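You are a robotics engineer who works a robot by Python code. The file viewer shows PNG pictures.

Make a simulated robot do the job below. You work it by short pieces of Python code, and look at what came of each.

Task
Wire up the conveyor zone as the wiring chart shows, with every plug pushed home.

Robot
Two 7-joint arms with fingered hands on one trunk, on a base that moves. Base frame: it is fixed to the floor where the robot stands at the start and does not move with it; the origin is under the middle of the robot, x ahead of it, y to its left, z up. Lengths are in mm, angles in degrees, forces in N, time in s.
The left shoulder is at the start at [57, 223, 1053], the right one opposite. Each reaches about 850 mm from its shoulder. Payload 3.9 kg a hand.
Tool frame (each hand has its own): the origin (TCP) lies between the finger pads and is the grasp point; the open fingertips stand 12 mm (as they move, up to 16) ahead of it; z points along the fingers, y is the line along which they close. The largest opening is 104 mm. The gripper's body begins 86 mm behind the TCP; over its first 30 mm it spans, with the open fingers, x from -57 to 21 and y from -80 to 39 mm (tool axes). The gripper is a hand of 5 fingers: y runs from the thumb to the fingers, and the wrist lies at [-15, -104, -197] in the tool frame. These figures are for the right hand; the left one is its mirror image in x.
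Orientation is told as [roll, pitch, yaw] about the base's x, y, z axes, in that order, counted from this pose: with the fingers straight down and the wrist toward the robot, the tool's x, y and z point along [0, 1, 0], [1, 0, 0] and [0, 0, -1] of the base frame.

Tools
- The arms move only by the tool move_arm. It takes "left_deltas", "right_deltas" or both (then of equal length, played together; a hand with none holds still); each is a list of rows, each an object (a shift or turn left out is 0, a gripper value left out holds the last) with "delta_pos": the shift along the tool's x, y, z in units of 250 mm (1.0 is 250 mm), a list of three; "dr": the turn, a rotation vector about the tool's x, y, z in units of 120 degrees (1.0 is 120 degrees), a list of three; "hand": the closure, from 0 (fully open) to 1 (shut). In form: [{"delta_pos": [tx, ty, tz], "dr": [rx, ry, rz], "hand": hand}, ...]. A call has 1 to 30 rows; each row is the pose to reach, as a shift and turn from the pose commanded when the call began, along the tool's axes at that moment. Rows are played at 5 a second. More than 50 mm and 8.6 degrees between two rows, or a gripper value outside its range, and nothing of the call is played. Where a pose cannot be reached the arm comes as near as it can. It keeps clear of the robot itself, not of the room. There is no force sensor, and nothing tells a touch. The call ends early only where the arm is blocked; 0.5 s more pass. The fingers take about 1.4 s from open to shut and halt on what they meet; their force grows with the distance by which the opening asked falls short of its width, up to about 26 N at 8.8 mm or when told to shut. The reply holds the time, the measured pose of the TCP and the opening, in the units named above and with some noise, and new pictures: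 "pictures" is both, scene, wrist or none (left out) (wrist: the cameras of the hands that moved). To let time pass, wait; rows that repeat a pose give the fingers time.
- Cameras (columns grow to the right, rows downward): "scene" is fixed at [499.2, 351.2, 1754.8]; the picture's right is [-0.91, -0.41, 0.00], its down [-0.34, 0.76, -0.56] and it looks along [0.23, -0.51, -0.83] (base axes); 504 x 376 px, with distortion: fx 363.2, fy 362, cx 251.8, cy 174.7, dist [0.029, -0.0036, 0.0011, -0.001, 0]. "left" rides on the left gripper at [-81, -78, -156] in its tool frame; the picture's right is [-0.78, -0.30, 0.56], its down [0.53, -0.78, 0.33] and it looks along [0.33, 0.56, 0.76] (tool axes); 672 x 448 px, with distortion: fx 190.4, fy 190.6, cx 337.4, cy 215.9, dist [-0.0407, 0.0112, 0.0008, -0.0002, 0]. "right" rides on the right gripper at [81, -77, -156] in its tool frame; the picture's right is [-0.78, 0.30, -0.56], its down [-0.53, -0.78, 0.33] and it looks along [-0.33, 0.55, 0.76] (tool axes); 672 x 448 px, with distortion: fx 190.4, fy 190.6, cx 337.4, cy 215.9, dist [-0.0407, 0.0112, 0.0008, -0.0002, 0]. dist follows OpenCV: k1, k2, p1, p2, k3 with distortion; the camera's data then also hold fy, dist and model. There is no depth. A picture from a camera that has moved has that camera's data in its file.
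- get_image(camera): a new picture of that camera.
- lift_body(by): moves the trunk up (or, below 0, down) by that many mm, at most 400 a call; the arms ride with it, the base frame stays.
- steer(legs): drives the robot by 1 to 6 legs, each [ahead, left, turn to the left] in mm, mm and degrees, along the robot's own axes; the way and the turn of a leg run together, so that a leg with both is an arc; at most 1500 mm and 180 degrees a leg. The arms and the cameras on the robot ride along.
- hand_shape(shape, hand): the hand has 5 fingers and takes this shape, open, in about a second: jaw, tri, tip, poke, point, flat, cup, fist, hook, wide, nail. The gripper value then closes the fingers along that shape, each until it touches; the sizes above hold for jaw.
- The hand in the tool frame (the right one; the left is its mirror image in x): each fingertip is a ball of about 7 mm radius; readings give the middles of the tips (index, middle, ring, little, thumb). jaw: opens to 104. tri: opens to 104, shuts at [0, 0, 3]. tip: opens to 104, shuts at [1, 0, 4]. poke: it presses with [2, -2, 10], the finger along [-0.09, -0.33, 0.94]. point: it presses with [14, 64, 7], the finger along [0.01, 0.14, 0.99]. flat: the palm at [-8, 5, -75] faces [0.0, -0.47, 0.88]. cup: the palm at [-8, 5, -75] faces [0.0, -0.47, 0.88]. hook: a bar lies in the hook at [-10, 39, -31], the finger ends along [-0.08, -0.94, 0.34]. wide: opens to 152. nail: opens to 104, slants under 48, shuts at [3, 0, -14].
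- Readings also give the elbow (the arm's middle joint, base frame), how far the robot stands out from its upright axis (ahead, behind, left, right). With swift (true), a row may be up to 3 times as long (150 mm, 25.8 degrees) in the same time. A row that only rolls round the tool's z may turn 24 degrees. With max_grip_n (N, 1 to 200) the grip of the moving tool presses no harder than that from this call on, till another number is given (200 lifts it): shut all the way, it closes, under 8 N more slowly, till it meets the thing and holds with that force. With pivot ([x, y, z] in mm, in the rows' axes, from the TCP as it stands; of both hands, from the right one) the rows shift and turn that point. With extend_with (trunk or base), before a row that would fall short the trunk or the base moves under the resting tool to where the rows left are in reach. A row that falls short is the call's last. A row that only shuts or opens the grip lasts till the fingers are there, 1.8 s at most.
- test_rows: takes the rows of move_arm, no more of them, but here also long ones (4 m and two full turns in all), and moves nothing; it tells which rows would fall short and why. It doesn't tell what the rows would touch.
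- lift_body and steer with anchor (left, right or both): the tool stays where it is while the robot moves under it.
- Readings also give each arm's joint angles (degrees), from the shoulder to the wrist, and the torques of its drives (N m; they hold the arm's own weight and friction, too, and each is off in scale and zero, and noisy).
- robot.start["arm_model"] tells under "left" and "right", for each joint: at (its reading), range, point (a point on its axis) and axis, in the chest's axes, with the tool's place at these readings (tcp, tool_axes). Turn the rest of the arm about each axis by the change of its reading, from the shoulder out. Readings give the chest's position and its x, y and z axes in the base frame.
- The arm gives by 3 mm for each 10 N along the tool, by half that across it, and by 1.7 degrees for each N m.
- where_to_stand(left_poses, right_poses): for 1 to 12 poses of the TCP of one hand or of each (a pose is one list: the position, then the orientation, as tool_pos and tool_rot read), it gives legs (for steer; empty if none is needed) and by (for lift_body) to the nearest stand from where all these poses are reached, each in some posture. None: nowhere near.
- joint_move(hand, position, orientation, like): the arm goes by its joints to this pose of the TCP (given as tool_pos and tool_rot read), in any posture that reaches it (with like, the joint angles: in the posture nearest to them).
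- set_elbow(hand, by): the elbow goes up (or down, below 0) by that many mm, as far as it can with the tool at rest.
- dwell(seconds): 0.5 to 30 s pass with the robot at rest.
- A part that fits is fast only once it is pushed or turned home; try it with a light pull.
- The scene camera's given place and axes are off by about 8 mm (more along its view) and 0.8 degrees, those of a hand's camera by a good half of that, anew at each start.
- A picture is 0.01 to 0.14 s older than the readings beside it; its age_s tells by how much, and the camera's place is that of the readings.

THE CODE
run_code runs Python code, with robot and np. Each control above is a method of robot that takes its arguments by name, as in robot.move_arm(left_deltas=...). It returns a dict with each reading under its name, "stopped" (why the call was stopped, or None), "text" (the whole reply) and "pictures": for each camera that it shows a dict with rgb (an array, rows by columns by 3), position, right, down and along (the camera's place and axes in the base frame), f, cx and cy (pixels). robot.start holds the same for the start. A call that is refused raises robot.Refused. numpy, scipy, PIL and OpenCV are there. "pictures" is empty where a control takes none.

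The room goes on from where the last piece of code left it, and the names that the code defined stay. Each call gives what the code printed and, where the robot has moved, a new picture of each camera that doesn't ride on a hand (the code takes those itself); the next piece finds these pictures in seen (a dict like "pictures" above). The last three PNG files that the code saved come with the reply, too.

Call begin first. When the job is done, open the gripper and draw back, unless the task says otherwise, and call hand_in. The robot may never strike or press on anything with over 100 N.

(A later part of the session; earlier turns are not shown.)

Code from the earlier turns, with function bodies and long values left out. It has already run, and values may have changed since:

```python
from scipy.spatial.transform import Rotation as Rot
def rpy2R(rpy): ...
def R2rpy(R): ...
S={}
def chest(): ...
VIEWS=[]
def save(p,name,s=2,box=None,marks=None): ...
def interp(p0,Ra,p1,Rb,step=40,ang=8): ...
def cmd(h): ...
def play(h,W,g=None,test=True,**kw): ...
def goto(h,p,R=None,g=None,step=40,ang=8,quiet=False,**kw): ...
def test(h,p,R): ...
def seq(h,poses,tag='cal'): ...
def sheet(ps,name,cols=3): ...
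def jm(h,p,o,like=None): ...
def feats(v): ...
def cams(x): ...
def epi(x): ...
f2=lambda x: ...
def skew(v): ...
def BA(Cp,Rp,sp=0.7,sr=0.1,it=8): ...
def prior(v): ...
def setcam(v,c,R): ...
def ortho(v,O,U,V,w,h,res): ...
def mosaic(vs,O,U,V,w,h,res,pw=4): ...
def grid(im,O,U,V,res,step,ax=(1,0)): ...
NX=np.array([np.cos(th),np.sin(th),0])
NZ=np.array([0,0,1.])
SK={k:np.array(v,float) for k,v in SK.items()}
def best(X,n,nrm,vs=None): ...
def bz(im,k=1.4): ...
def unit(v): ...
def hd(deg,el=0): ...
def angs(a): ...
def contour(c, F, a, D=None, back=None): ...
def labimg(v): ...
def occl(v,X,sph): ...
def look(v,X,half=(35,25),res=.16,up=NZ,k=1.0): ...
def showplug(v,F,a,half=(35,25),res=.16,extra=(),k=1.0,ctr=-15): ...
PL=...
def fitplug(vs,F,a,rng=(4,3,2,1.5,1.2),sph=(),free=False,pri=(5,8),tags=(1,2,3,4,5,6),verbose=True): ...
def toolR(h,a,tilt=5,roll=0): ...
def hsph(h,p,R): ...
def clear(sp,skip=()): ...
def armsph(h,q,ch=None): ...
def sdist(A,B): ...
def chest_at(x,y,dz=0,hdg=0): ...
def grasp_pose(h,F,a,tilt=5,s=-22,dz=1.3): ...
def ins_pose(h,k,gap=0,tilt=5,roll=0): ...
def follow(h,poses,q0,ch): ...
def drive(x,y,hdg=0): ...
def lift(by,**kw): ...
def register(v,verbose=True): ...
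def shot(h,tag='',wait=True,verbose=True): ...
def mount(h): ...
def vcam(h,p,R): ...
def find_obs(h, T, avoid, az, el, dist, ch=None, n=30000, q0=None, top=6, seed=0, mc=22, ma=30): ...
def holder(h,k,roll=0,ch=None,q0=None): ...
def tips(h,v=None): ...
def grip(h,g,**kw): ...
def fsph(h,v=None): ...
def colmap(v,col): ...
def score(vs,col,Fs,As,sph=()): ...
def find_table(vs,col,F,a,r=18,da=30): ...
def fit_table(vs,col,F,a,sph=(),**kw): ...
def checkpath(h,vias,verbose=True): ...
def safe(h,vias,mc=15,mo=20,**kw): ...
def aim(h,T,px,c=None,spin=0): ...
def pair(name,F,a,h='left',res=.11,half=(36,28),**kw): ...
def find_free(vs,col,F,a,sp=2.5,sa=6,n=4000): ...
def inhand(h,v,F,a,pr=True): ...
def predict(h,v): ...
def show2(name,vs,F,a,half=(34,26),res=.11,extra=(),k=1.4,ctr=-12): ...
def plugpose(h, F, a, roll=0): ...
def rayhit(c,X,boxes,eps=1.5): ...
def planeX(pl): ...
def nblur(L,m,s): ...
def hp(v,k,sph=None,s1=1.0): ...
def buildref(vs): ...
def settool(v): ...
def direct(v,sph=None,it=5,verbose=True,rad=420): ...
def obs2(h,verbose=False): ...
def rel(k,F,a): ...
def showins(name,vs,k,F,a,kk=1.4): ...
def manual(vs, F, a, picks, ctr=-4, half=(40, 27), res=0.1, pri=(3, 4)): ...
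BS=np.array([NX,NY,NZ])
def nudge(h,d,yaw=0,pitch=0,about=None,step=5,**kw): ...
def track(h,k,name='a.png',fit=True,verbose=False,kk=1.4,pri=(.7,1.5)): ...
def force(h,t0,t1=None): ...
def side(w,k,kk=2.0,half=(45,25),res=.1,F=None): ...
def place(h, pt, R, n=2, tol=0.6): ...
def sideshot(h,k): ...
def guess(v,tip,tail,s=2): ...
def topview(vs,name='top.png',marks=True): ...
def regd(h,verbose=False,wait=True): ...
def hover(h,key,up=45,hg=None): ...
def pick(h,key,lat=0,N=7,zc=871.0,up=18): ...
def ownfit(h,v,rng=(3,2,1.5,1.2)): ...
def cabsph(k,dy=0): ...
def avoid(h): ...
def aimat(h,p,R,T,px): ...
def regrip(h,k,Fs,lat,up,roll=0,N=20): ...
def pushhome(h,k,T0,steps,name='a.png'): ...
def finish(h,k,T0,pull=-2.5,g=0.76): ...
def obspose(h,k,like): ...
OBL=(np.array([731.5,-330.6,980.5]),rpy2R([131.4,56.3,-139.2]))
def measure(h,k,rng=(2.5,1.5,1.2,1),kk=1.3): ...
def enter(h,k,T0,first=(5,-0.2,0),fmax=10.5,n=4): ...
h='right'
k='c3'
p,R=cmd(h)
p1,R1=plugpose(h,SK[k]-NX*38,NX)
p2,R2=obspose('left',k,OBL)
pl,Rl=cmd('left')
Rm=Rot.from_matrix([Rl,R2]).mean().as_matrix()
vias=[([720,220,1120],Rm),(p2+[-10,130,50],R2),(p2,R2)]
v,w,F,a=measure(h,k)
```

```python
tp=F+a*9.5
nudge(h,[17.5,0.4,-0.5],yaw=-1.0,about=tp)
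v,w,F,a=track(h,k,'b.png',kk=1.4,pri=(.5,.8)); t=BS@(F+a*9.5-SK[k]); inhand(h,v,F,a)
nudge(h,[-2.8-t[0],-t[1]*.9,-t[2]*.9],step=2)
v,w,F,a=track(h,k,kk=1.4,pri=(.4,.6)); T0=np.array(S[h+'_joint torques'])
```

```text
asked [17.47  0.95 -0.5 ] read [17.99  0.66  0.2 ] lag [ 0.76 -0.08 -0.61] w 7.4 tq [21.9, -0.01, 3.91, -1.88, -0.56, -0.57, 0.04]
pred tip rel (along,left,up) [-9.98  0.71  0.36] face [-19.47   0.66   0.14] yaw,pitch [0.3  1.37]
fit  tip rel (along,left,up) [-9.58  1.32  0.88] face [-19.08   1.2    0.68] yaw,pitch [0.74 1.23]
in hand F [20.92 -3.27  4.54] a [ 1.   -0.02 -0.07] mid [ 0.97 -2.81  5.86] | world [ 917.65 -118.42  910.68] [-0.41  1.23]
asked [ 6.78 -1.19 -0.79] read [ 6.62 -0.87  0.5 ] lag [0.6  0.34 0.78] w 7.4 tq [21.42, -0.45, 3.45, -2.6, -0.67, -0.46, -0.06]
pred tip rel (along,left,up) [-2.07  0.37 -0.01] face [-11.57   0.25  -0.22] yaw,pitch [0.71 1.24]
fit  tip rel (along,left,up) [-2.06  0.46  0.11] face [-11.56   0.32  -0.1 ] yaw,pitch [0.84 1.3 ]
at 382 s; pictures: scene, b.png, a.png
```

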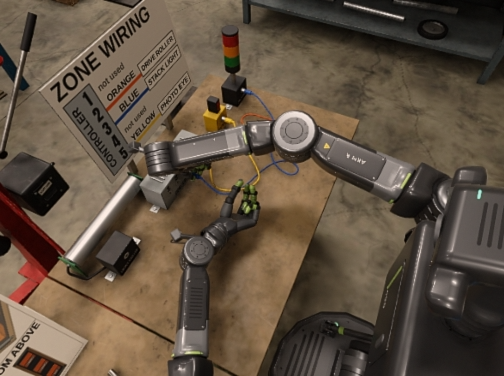

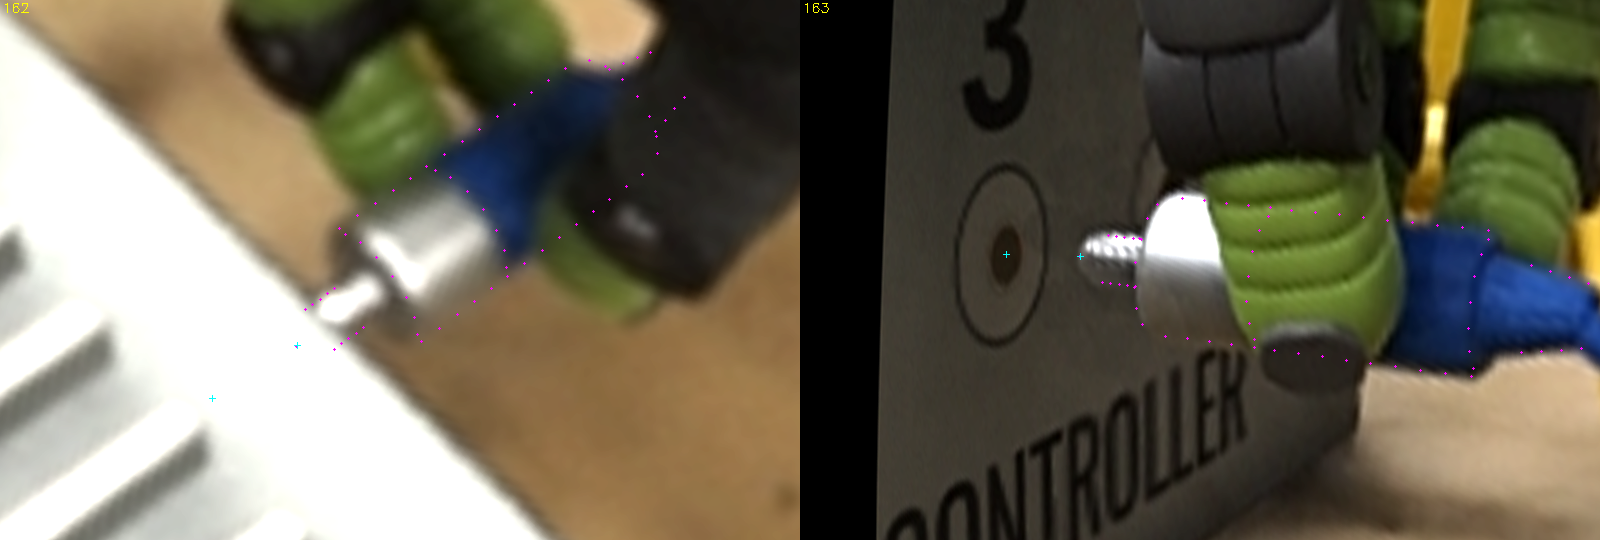

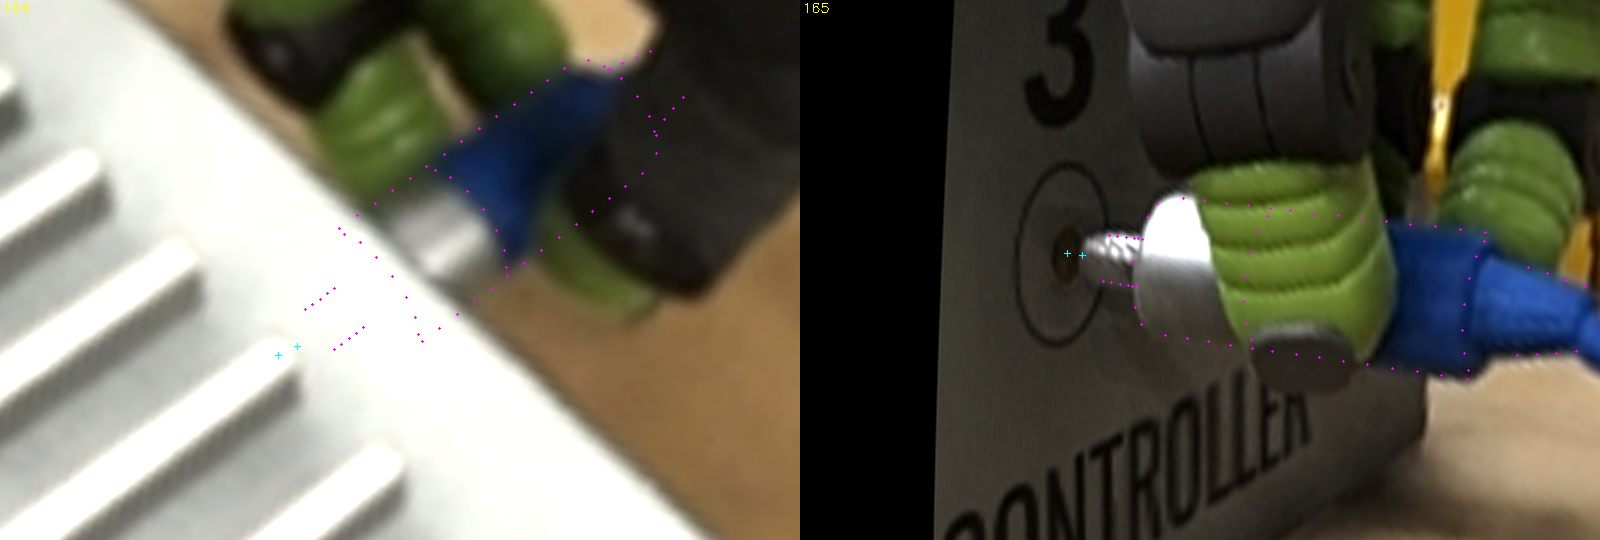

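```python
def enter(h,k,T0,first=(4.5,-0.2,0),fmax=8.5):
    nudge(h,first,step=2); f=force(h,T0); print('force',f); ims=[sideshot(h,k)]
    grip(h,1.0,max_grip_n=11)
    for d in (4,2,2):
        nudge(h,[d,0,0],step=2); f=force(h,T0); print('force',f)
        if f[0]>fmax: break
    nudge(h,[-3.5,0,0],step=3.5); print('force',force(h,T0))
    ims.append(sideshot(h,k)); sheet(ims,'a.png',2)
enter(h,k,T0)
```

```text
asked [ 4.5 -0.2  0. ] read [ 5.2 -0.2 -2. ] lag [ 1.2   0.35 -1.22] w 7.4 tq [22.06, -0.55, 2.91, -2.86, -0.94, 0.08, 0.05]
force [ 2.72  0.07 -0.67]
width 7.7 [[7.8, 9.0, 4.4], [-9.2, 8.3, 3.7], [-0.6, -14.2, 3.2]]
asked [4. 0. 0.] read [0.69 0.31 1.2 ] lag [-2.    0.56 -0.12] w 7.6 tq [22.86, -0.81, 3.27, -3.15, -1.27, 0.83, 0.13]
force [ 6.24  0.63 -0.57]
asked [ 2. -0.  0.] read [ 3.11 -0.64 -0.2 ] lag [-0.89 -0.08 -0.32] w 7.6 tq [23.46, -0.79, 3.26, -3.42, -1.48, 1.36, 0.24]
force [ 8.86  0.68 -0.67]
asked [-3.5 -0.   0. ] read [-1.82  0.76 -0.9 ] lag [ 0.8   0.69 -1.22] w 7.0 tq [23.14, 0.51, 3.34, -2.37, -0.88, 0.14, 0.12]
force [2.83 0.42 0.43]
at 386 s; pictures: scene, a.png
```

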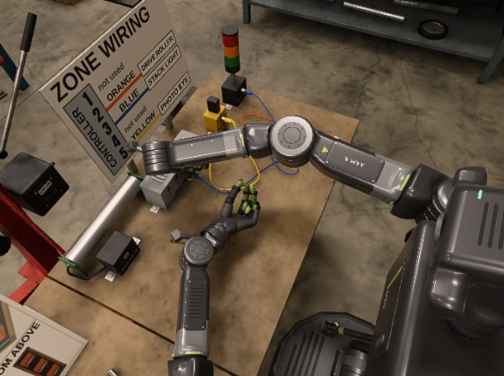

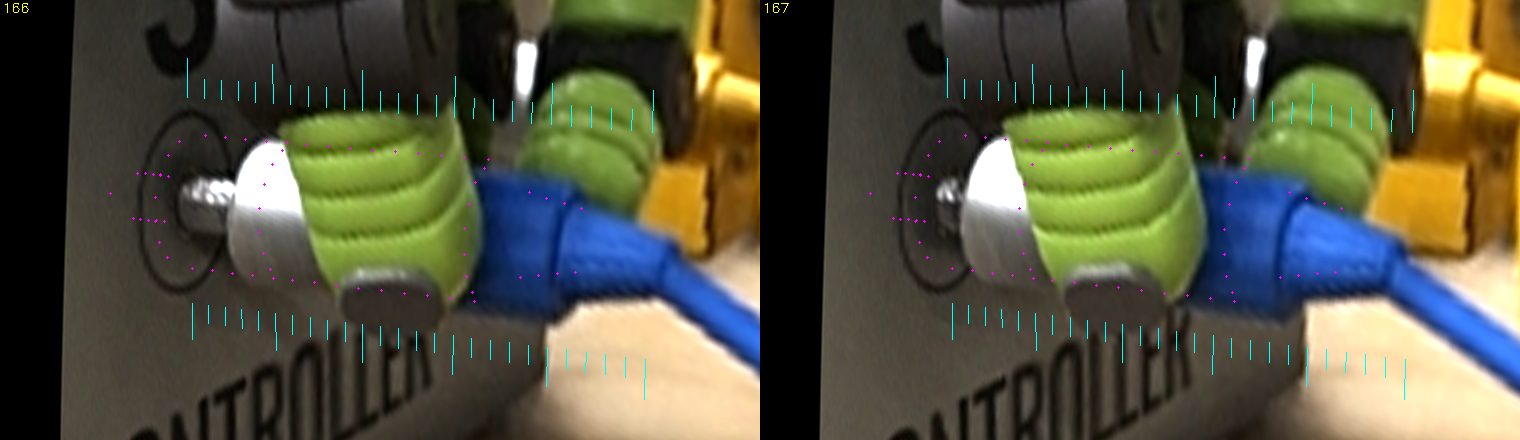

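```python
nudge(h,[5.5,0,0],step=3); print('force',force(h,T0))
nudge(h,[-5,0,0],step=5); print('force',force(h,T0))
def letgo(h,k,g=0.77):
    grip(h,g)
    v,w=obs2(h); F,a,_=fitplug([v,w],SK[k]-NX*5.0-NZ*.5,hd(-1.15,3),sph=fsph(h,v),rng=(3,2,1.5,1.2),tags=(1,2,3,4,6),pri=(1,4)); rel(k,F,a)
    mid=BS@(F-a*23-SK[k]); print('mid',mid,'tool',BS@(v['vp']-SK[k])); sheet([showplug(v,F,a,(38,22),.1,k=1.4),side(w,k,half=(38,22))],'a.png',2); return mid
mid=letgo(h,k)
```

```text
asked [ 5.5 -0.   0. ] read [ 2.61 -0.25  1.6 ] lag [-2.4   0.43  0.48] w 7.0 tq [23.98, -0.53, 2.99, -3.64, -1.73, 1.62, 0.32]
force [10.44  0.14 -0.54]
asked [-5.  0.  0.] read [-1.93  1.66  0.  ] lag [0.67 2.1  0.48] w 6.3 tq [23.03, 0.53, 3.43, -2.64, -0.94, 0.08, 0.12]
force [2.79 0.14 0.56]
width 22.3 [[9.1, 18.8, 3.9], [-9.1, 19.3, 4.1], [-0.8, -19.4, 2.9]]
F [ 932.17 -119.41  910.17] ang [-1.04  2.31] n [14, 21] res 0.1 
tip rel (along,left,up) [4.95 0.51 0.55] face [-4.54  0.5   0.17] yaw,pitch [0.11 2.31]
mid [-27.52   0.45  -0.76] tool [-24.71  -2.95   5.22]
at 390 s; pictures: scene, a.png
```

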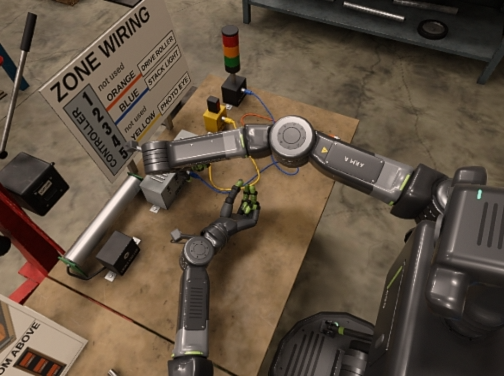

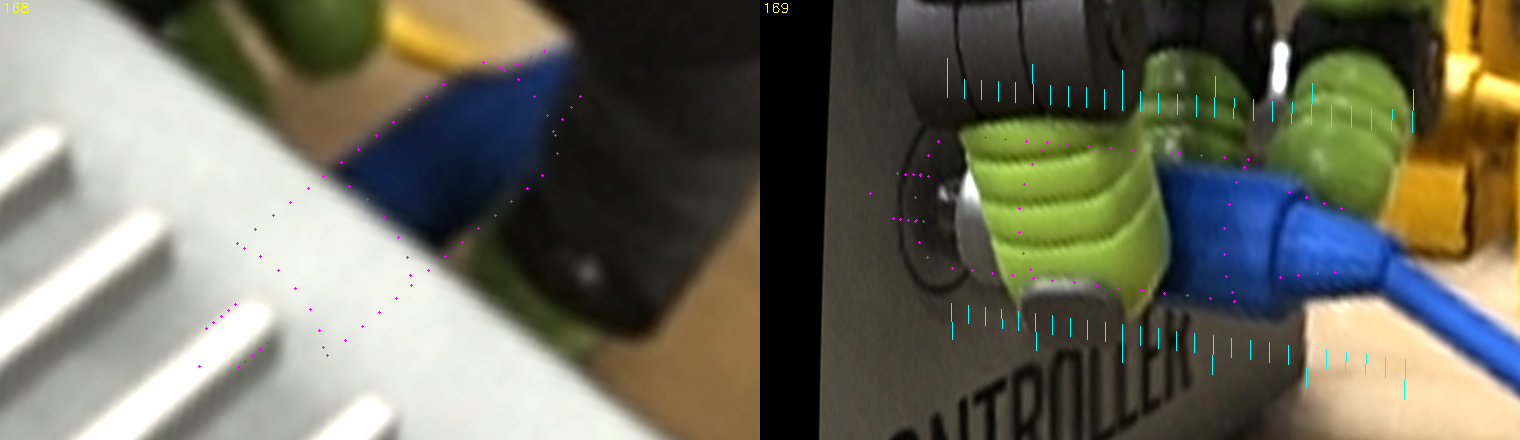

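```python
T0=regrip(h,k,-4.6,0.2,-0.9)
pushhome(h,k,T0,[[3,0,1.3],[3,0,0.3],[3,0,0],[3,0,0],[2,0,0.3],[1.5,0,0]])
```

```text
place err [0.28 0.18 0.13] rot [ 0.1   0.27 -0.09]
width 8.3 [[7.8, 10.0, 4.5], [-9.3, 9.9, 3.0], [0.1, -12.8, 2.4]]
force [-0.34  0.62  1.88]
asked [3.  0.  1.3] read [ 0.41 -0.69  0.3 ] lag [-1.76  0.2  -0.99] w 7.4 tq [23.18, -0.34, 4.14, -3.39, -1.46, 0.51, 0.17]
force [5.27 0.51 1.31]
asked [3.  0.  0.3] read [ 1.83 -1.46 -0.2 ] lag [-2.82 -1.46 -1.49] w 7.3 tq [24.9, -1.3, 4.6, -3.95, -1.93, 1.64, 0.34]
force [10.62  1.87  1.91]
asked [3. 0. 0.] read [ 0.77  1.52 -1.  ] lag [-5.06  0.35 -2.59] w 7.1 tq [25.93, -1.24, 4.62, -3.72, -2.28, 2.55, 0.49]
force [14.72  2.53  1.42]
asked [3. 0. 0.] read [2.49 0.35 1.2 ] lag [-3.06  0.55 -1.39] w 7.3 tq [25.76, -0.58, 4.39, -4.26, -2.36, 2.05, 0.42]
force [13.11  1.05  2.19]
asked [ 2.  -0.   0.3] read [ 0.42 -0.89  0.4 ] lag [-4.74 -0.74 -1.19] w 6.2 tq [26.77, -0.32, 4.06, -4.47, -2.79, 2.9, 0.56]
force [17.32  0.85  1.71]
asked [ 1.5 -0.   0. ] read [ 2.67  1.35 -0.5 ] lag [-3.66  0.61 -1.79] w 6.9 tq [26.81, -0.61, 3.77, -4.99, -2.8, 2.6, 0.5]
force [16.25  0.29  2.52]
at 401 s; pictures: scene, a.png
```

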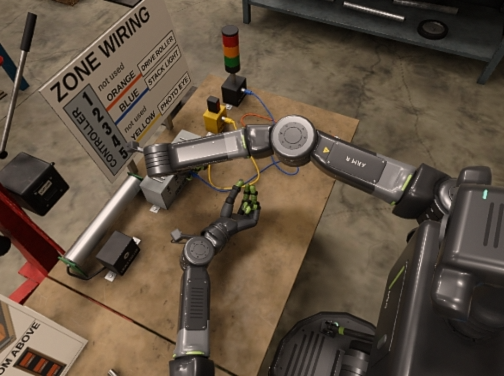

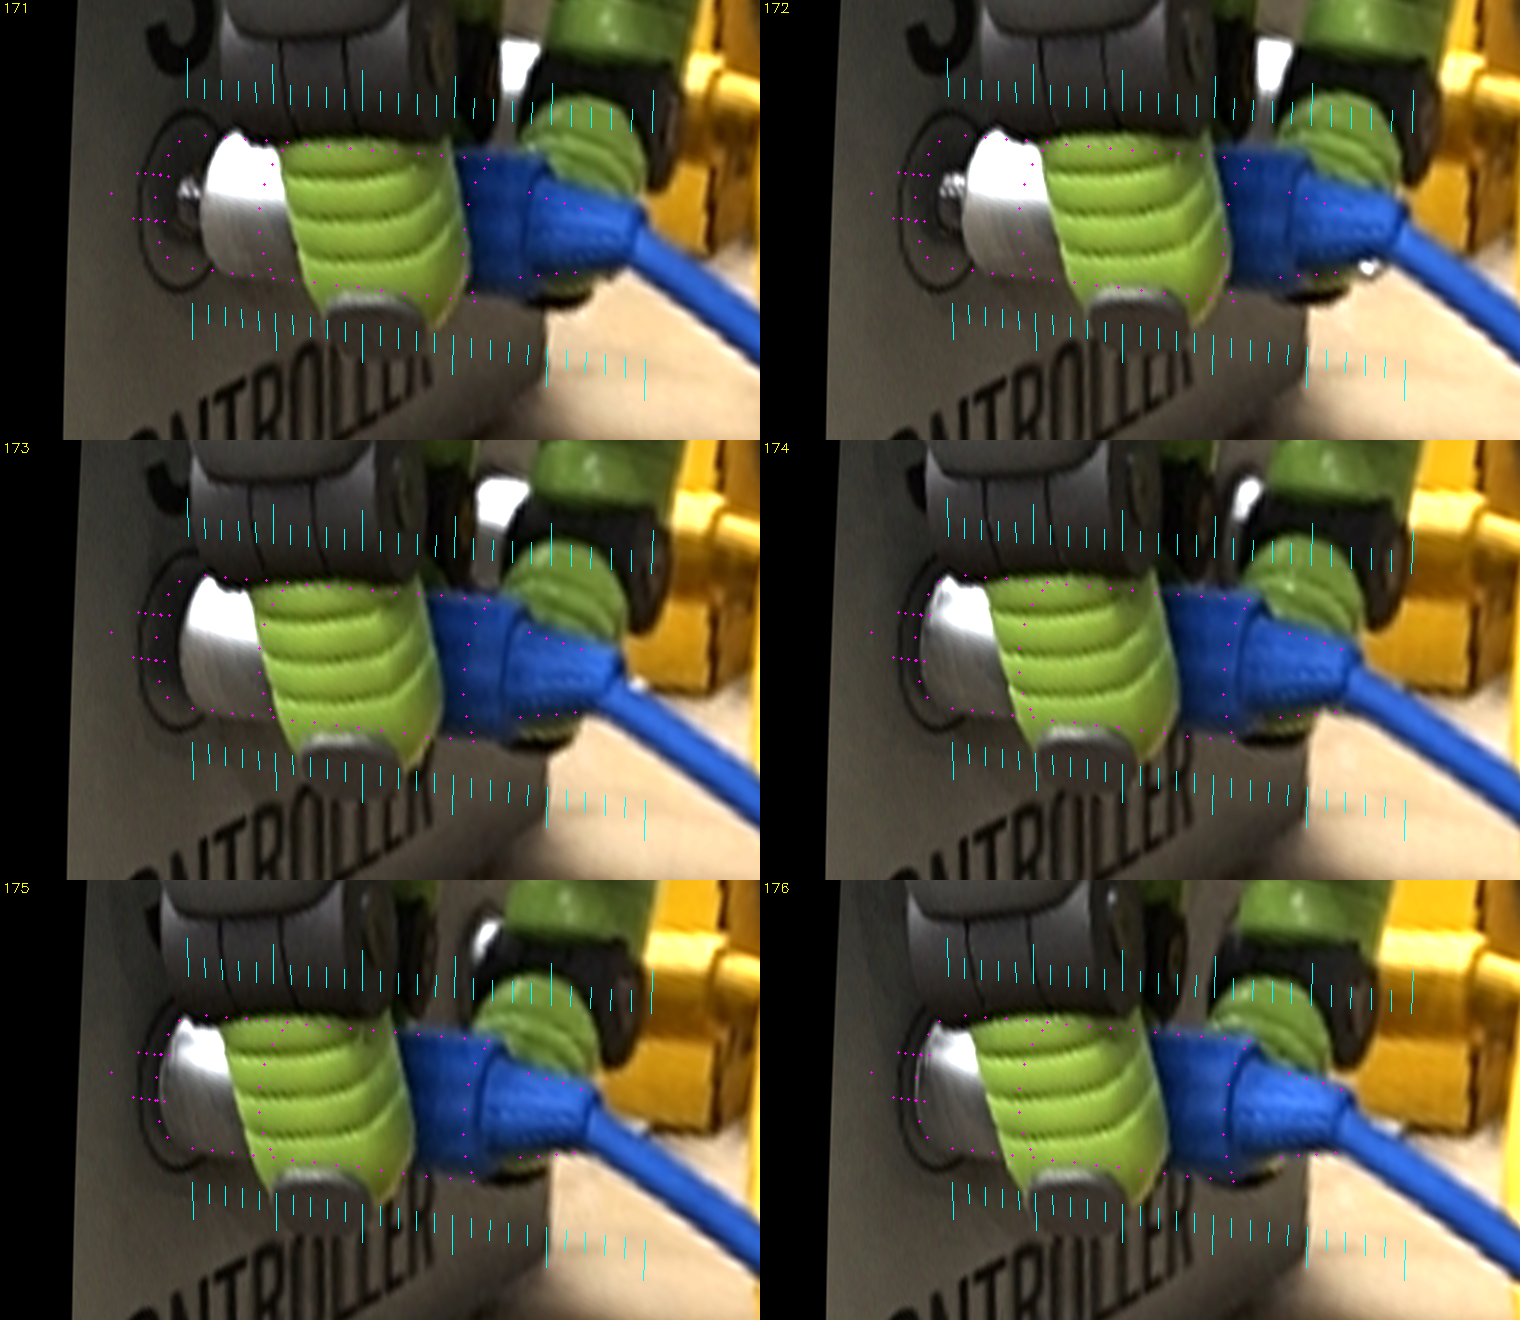

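```python
pushhome(h,k,T0,[[2,-0.8,0.5],[-9,0,0]],'b.png')
finish(h,k,T0)
```

```text
asked [ 2.  -0.8  0.5] read [0.2 0.  0.1] lag [-5.46  1.42 -2.19] w 6.9 tq [28.08, -0.1, 3.89, -5.54, -3.26, 2.82, 0.53]
force [17.95 -0.35  4.02]
asked [-9.  0.  0.] read [-2.11  0.66 -0.1 ] lag [ 1.42  2.07 -2.29] w 6.9 tq [24.46, 1.2, 3.74, -3.09, -1.32, -0.8, 0.11]
force [-0.16 -1.17  5.04]
asked [-2.5 -0.  -0.5] read [-0.59 -0.71 -0.2 ] lag [ 3.44  1.16 -1.69] w 7.0 tq [23.78, 1.73, 3.4, -3.08, -1.14, -1.49, 0.04]
pull [-3.05 -2.28  5.21]
asked [ 2. -0.  0.] read [ 0.3  -0.19 -0.1 ] lag [ 1.64  0.97 -1.59] w 7.0 tq [23.58, 1.49, 3.49, -3.6, -1.53, -0.72, 0.09]
width 25.2 [[7.5, 20.2, 3.8], [-8.6, 18.8, 3.8], [-0.1, -21.3, 2.5]]
asked [-5.  0. 30.] read [-7.22  1.16 30.8 ] lag [-0.46  1.02 -0.19] w 25.2 tq [21.18, 0.03, 3.94, -2.52, -0.6, -0.43, -0.07]
asked [-25.   0.  45.] read [-24.76  -2.1   45.7 ] lag [-0.22 -1.07  0.51] w 25.2 tq [20.1, -0.6, 4.64, -2.69, -0.54, -0.54, -0.05]
at 410 s; pictures: scene, b.png, a.png
```

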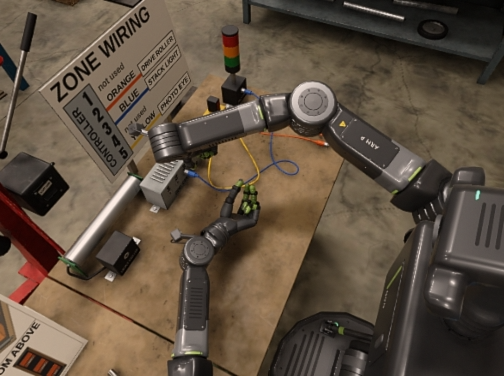

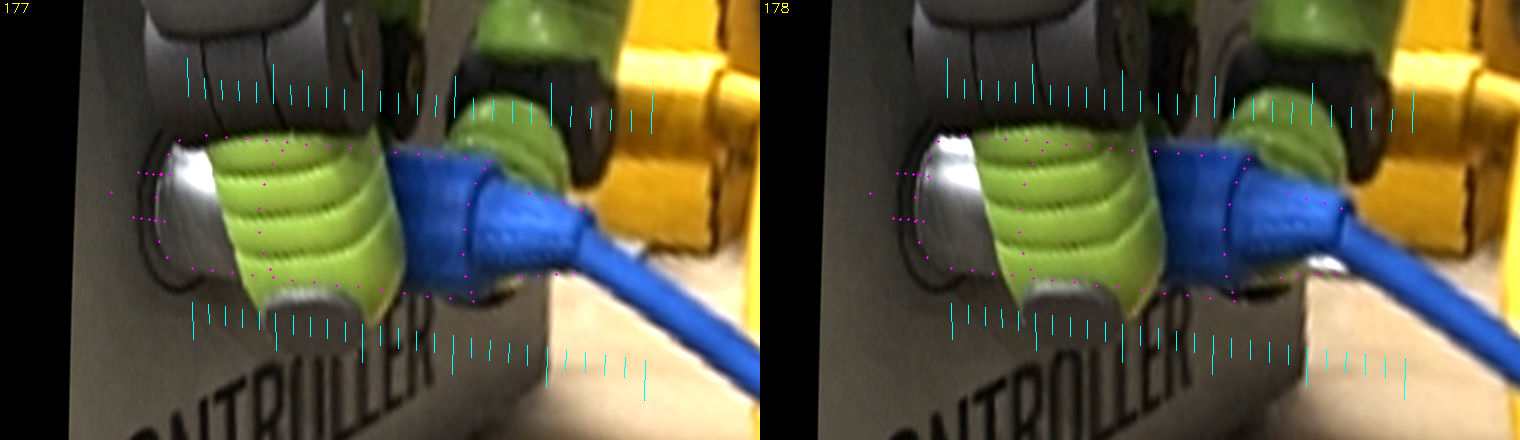

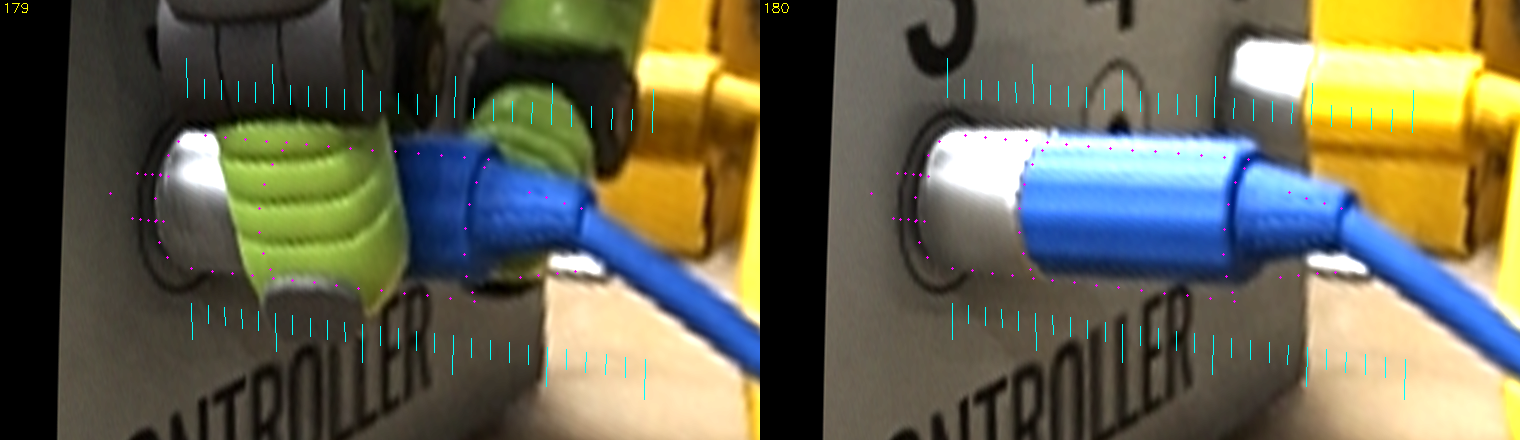

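```python
nudge(h,[24,0,-45],step=25); regd(h)
T0=regrip(h,k,-0.3,0.3,1.0)
pushhome(h,k,T0,[[3,0,-0.8],[3,0,-0.2],[2.5,0,0],[-7.5,0,0]],'b.png')
```

```text
asked [ 24.   0. -45.] read [ 24.99   0.6  -45.9 ] lag [ 0.97 -0.47 -0.69] w 25.2 tq [21.56, 0.31, 3.72, -2.15, -0.7, -0.32, 0.03]
place err [ 0.45  0.75 -0.04] rot [ 0.07  0.15 -0.02]
place err [-0.11 -0.75 -0.35] rot [ 0.12  0.12 -0.08]
width 6.3 [[8.5, 8.7, 5.2], [-8.7, 9.9, 4.2], [0.5, -12.9, 3.0]]
force [0.41 0.9  1.02]
asked [ 3.   0.  -0.8] read [ 1.28  0.93 -1.  ] lag [-1.61 -0.38 -0.77] w 6.5 tq [23.42, -0.84, 4.48, -3.12, -1.46, 1.26, 0.16]
force [ 8.04  1.52 -0.04]
asked [ 3.   0.  -0.2] read [-0.26 -1.91 -1.2 ] lag [-4.3  -0.98 -1.77] w 7.2 tq [24.32, -0.98, 4.48, -3.59, -1.9, 1.77, 0.3]
force [11.09  1.37  0.36]
asked [2.5 0.  0. ] read [2.18 0.84 0.7 ] lag [-4.62 -0.13 -1.17] w 6.5 tq [25.02, -1.21, 4.26, -4.27, -2.44, 2.84, 0.39]
force [16.38  1.3  -0.67]
asked [-7.5 -0.   0. ] read [-2.42  0.75  0.8 ] lag [ 0.57  0.42 -0.37] w 6.8 tq [24.8, 0.02, 4.55, -2.72, -0.96, -0.48, 0.11]
force [0.36 0.74 4.94]
at 422 s; pictures: scene, b.png
```

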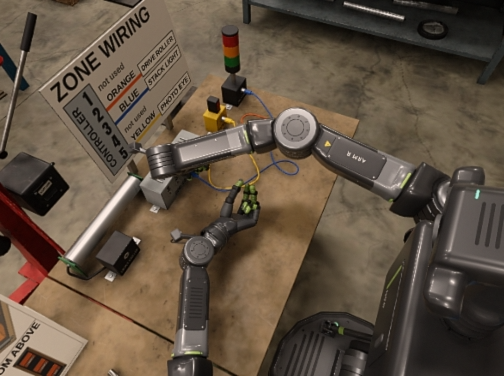

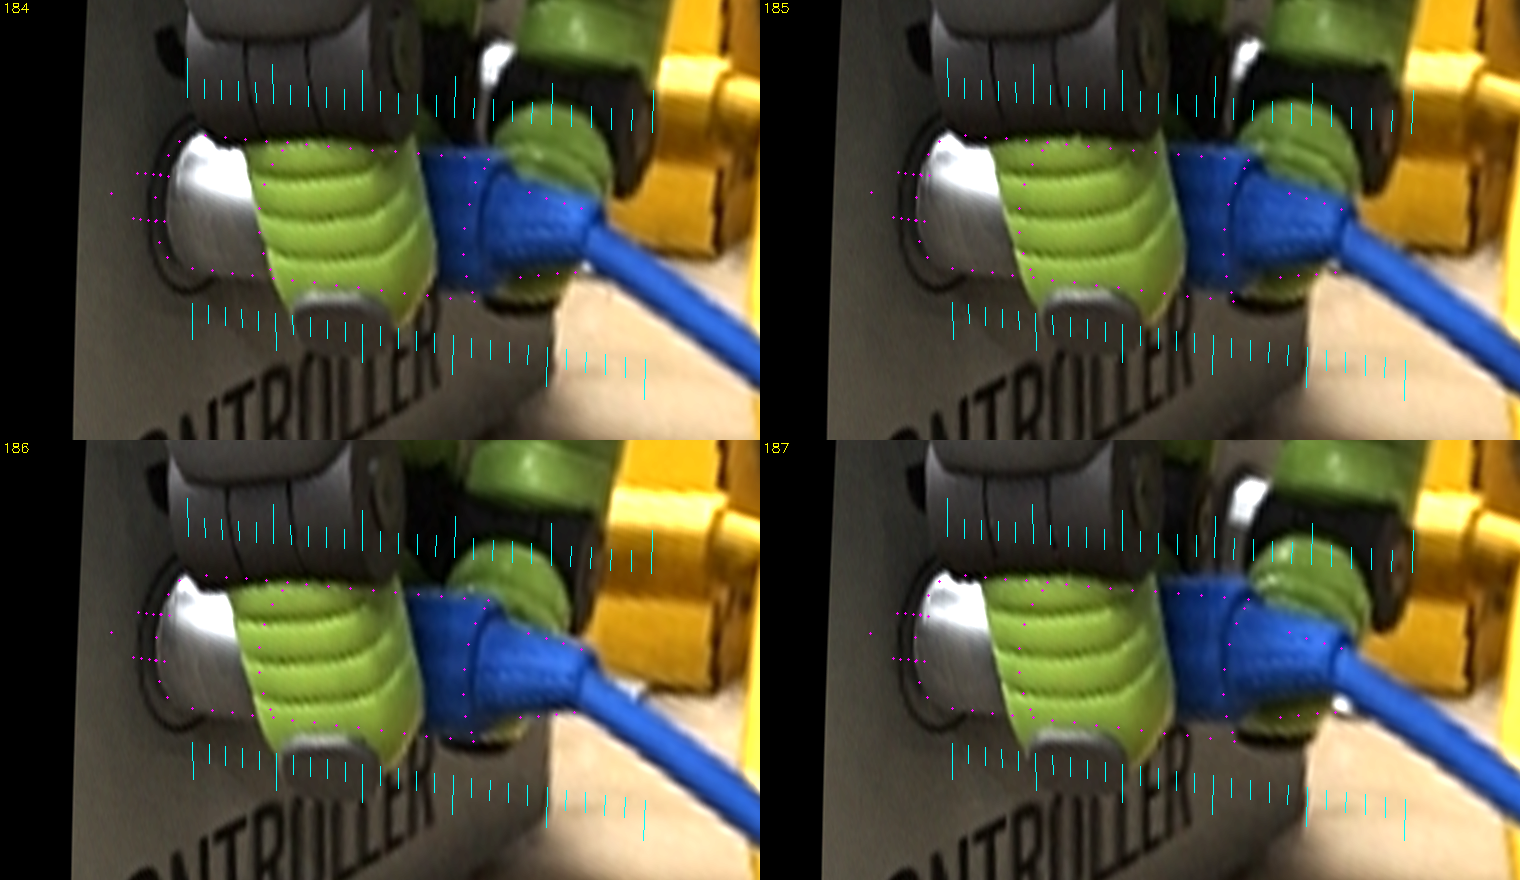

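```python
nudge(h,[3,0,-2.0],step=1.5); print('force',force(h,T0)); ims=[sideshot(h,k)]
grip(h,0.76)
nudge(h,[-8,0,30],step=10); nudge(h,[-25,0,45],step=25)
ims.append(sideshot(h,k)); sheet(ims,'a.png',2)
```

```text
asked [ 3.  0. -2.] read [ 0.12 -0.9  -0.7 ] lag [-2.51 -0.38  1.13] w 7.1 tq [24.09, -0.12, 4.1, -4.09, -1.79, 0.67, 0.27]
force [ 7.05 -0.5   1.86]
width 26.8 [[8.4, 20.1, 4.3], [-8.9, 18.8, 3.0], [-0.1, -21.6, 3.2]]
asked [-8. -0. 30.] read [-6.41  0.67 30.5 ] lag [2.66 0.76 0.23] w 26.8 tq [21.23, -0.54, 4.06, -2.67, -0.6, -0.42, -0.08]
asked [-25.   0.  45.] read [-27.08  -1.04  44.8 ] lag [ 0.58 -0.28  0.03] w 26.8 tq [21.25, -0.57, 5.0, -2.82, -0.51, -0.53, -0.05]
at 428 s; pictures: scene, a.png
```

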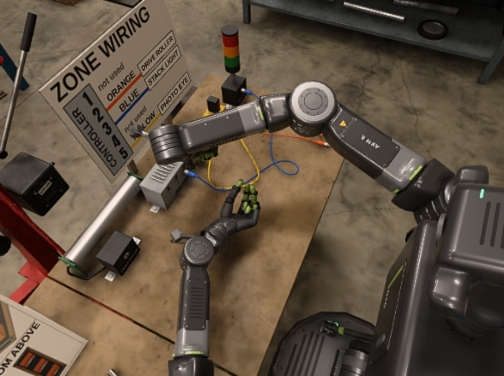

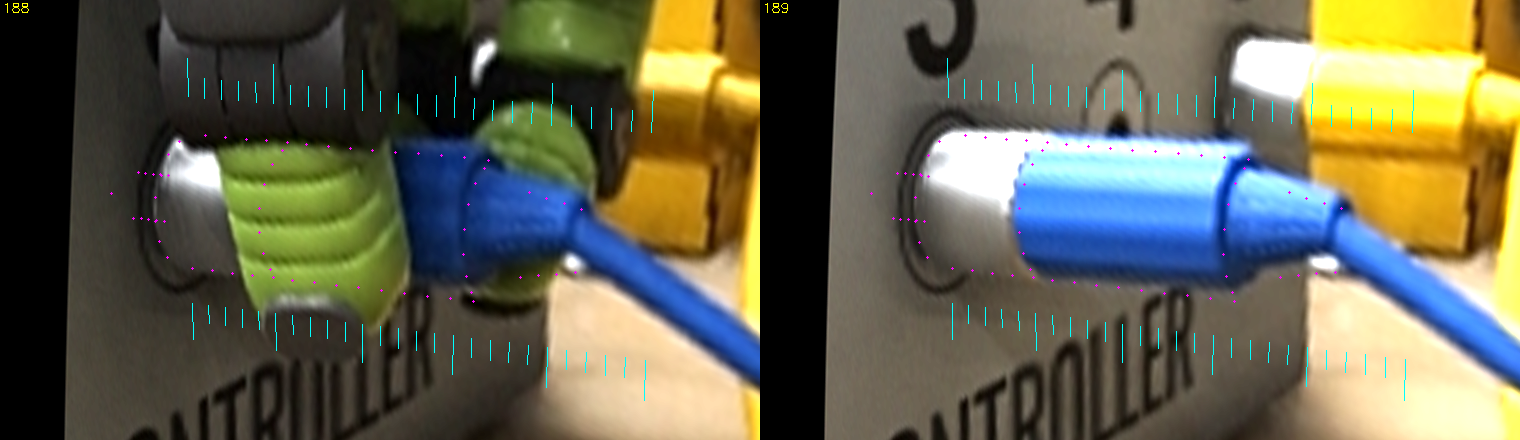

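```python
p,R=cmd('left'); safe('left',[(p+[-10,130,70],R),([720,220,1130],Rm),([730,380,1130],rpy2R([0,-15,-10]))])
p,R=cmd('right'); safe('right',[(p+[-50,0,60],R),([760,-100,1060],rpy2R([0,0,0]))])
drive(240,113)
drive(140,-240)
w=regd('right',True); save(w,'b.png')
for key in('or_a','or_b'): PL[key]=fit_table([w],'or',*PL[key],r=9,da=15)
gp,gR=grasp_pose('right',*PL['or_b'],0,-21,1.6); print(gp,R2rpy(gR))
print(follow('right',[cmd('right'),(gp+[0,0,130],gR),(gp,gR),(gp+[-130,0,150],gR),(gp+[-100,0,450],gR)],S['right_joint angles'],chest()))
```

```text
path n 26 env (50.9, 'chart2') other 95 margin 18 ikerr 0.0 q [111.  74. -79. 126.  75. -72.  46.] | every row is in reach
left [729.9, 379.4, 1130.6] [-0.1, -15.2, -9.9] q [104.  73. -71. 126.  74. -74.  46.] [415.0, 644.6, 1176.1]
path n 14 env (84.0, 'ctrl') other 279 margin 8 ikerr 0.0 q [ 123.   55. -106.  116.   76.  -73.   64.] | every row is in reach
right [761.0, -99.3, 1059.0] [0.0, -0.3, 0.0] q [ 129.   54. -112.  116.   78.  -70.   65.] [478.8, -361.1, 1262.0]
base [239.2, 112.5, -0.1] [690.2, 379.6, 1130.0] [721.8, -101.2, 1059.1]
base [139.8, -239.7, -0.2] [591.1, 23.8, 1130.0] [623.0, -455.1, 1059.6]
direct 190 right [('table', 13613, 0.75)] corr [-0.53  0.01 -0.03  0.04  0.01 -0.09] last [-0.  0. -0.] sd [0.53 0.49 0.22] tcp diff [-0.84 -0.24  0.53]
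coarse [ 594.05 -414.07  867.  ] -175.99040354941408 24.1
fine [ 593.52 -413.16  867.  ] [-176.82    0.  ]
coarse [ 570.59 -450.26  867.  ] -180.17054453451186 21.3
fine [ 571.86 -452.08  867.  ] [-171.12    0.  ]
[ 592.61 -448.84  872.3 ] [ 0.    0.   98.88]
[([116, 55, -97, 116, 74, -77, 63], 28, 0), ([93, 54, -80, 92, 123, -81, -61], 34, 0), ([79, 54, -83, 91, 116, -70, -70], 45, 0), ([91, 71, -73, 121, 124, -78, -48], 22, 0), ([130, 45, -74, 76, 143, -109, -37], 5, 0)]
at 443 s; pictures: scene, b.png
```

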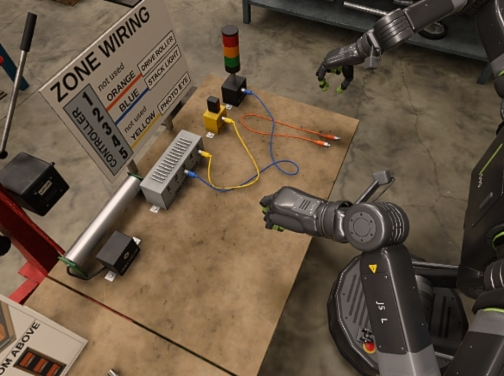

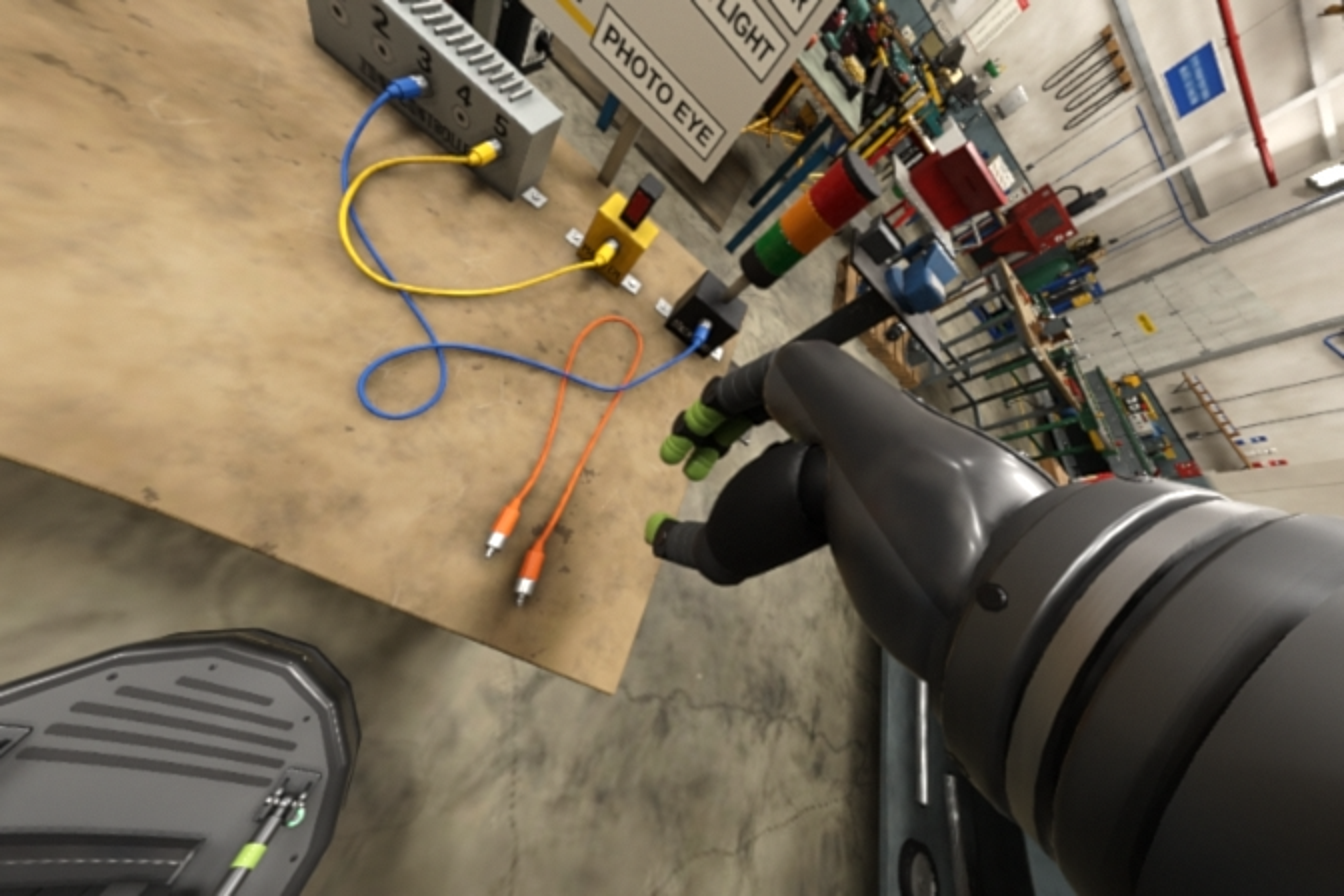

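```python
v=hover('right','or_b'); grip('right',0.795)
v=pick('right','or_b',lat=0.5,zc=871.2)
```

```text
path n 16 env (46.3, 'table') other 291 margin 28 ikerr 0.0 q [ 89.  55. -90.  92. 121. -70. -68.] | every row is in reach
right [592.7, -449.8, 916.5] [0.0, 0.0, 98.7] q [  98.   55. -102.   93.  127.  -66.  -71.] [377.2, -719.9, 1161.1]
direct 191 right [('table', 11454, 0.73)] corr [-0.99 -0.05 -0.08  0.02 -0.04  0.06] last [ 0.   -0.01 -0.01] sd [0.17 0.28 0.31] tcp diff [-1.56  0.3   0.86]
coarse [ 571.72 -449.28  867.  ] -176.11727359857753 22.3
fine [ 571.41 -451.57  867.  ] [-171.34    0.  ]
width 20.6 [[8.7, 18.8, 4.2], [-8.5, 15.4, 3.0], [-0.2, -15.7, 2.6]]
place err [-0.14  0.42 -0.37] rot [ 0.02 -0.12  0.07]
down force [-0.42  0.52 -7.53]
at [-0.26  0.74  3.42] 875.7186611215786
width 10.6 [[9.5, 11.7, 4.1], [-7.8, 10.9, 3.5], [0.5, -11.5, 2.6]]
w 10.2 [[9.5, 11.7, 4.1], [-8.9, 10.8, 2.5], [0.5, -11.5, 2.6]]
F [ 571.27 -453.64  883.31] ang [-171.23    0.41] n [19] res 0.06 
in hand F [21.25 -1.36  5.71] a [ 1.    0.   -0.01] mid [ 1.25 -1.36  5.91] | world [ 571.27 -453.64  883.31] [-171.23    0.41]
at 455 s; pictures: scene, a.png
```

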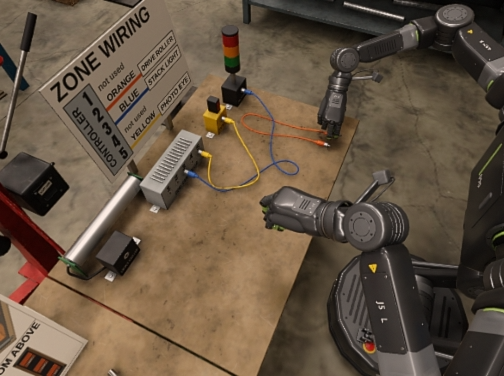

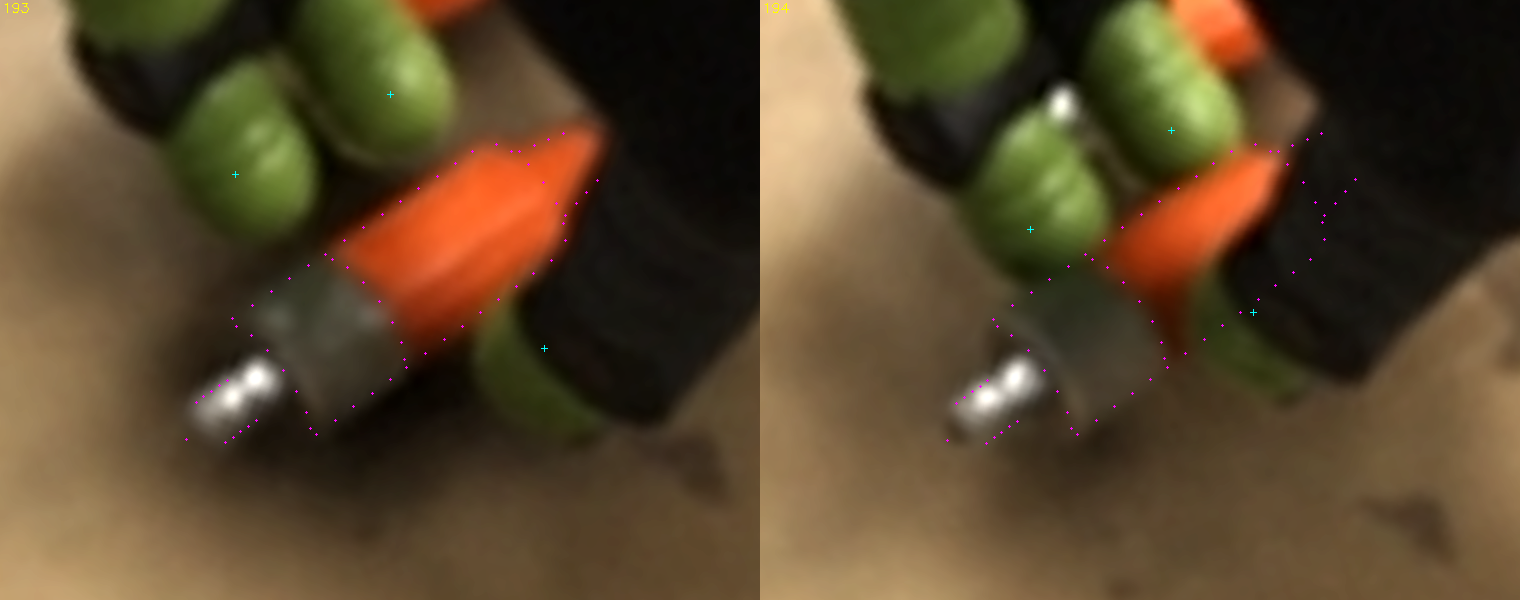

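```python
v=regd('right',True)
print(S['right_tool_pos'],S['right_tool_rot'],S['right_width'],np.array(S['right_fingertips'])[[0,1,4]].tolist(),cmd('right')[0],v['vp'])
print('down view',VIEWS[193]['tp'],VIEWS[193]['vp'])
F,a=ownfit('right',v)
save(v,'b.png')
AV=armsph('right',S['right_joint angles'])
OB=find_obs('left',F-a*10,np.vstack([AV,AV+[0,0,-20,0]]),(140,175),(0,20),(150,320),mc=35,ma=40,n=40000,top=6)
print(S['left_tool_pos'],S['left_tool_rot'],S['left_joint angles'])
```

```text
direct 195 right [('table', 11501, 0.67)] corr [-0.73  0.83  0.57  0.03  0.1   0.07] last [ 0.01 -0.03 -0.03] sd [0.13 0.23 0.26] tcp diff [-0.93  0.62  0.29]
[593.0, -449.7, 888.7] [-0.3, -0.1, 98.8] 10.2 [[9.5, 11.7, 4.1], [-8.9, 10.8, 2.5], [0.5, -11.5, 2.6]] [ 593.54 -448.56  889.21] [ 592.07 -449.08  888.99]
down view [ 593.4 -446.6  875.9] [ 591.98 -448.16  875.72]
F [ 571.23 -453.66  883.33] ang [-171.12    0.87] n [17] res 0.05 
in hand F [21.31 -1.36  5.61] a [ 1.   -0.   -0.02] mid [ 1.31 -1.32  5.96] | world [ 571.23 -453.66  883.33] [-171.12    0.87]
0 score 64 az,el,d [159.  15. 160.] px [642. 388.] p [ 594. -361. 1029.] [ 120.  -79. -132.] q [ 52.   8. -92.  99. -85. -78.  90.] m 31 (69.1, 'table') 50
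1 score 65 az,el,d [147.   5. 150.] px [639.  95.] p [ 608. -307.  996.] [ 85. -62. -75.] q [ 50.  10. -91. 105. -73. -84.  57.] m 31 (66.9, 'table') 75
2 score 66 az,el,d [145.   7. 151.] px [625.  79.] p [ 617. -308.  995.] [ 79. -58. -70.] q [ 53.  11. -92. 106. -66. -85.  54.] m 30 (67.0, 'table') 70
3 score 66 az,el,d [145.   5. 158.] px [626.  48.] p [ 614. -274.  952.] [ 52. -63. -41.] q [ 44.  11. -85. 107. -67. -88.  60.] m 27 (46.2, 'table') 94
4 score 66 az,el,d [159.  18. 161.] px [637.  55.] p [ 579. -374. 1062.] [ 99. -29. -74.] q [ 63.  -4. -95. 105. -54. -93.  13.] m 19 (91.4, 'table') 50
5 score 67 az,el,d [164.  16. 151.] px [615. 368.] p [ 603. -347. 1007.] [ 93. -88. -97.] q [ 46.   5. -88.  96. -84. -83.  89.] m 28 (70.9, 'table') 48
[593.1, 25.0, 1130.3] [0.0, -15.2, -9.9] [106.8, 73.2, -72.6, 125.8, 74.6, -74.3, 45.4]
at 456 s; pictures: scene, b.png
```

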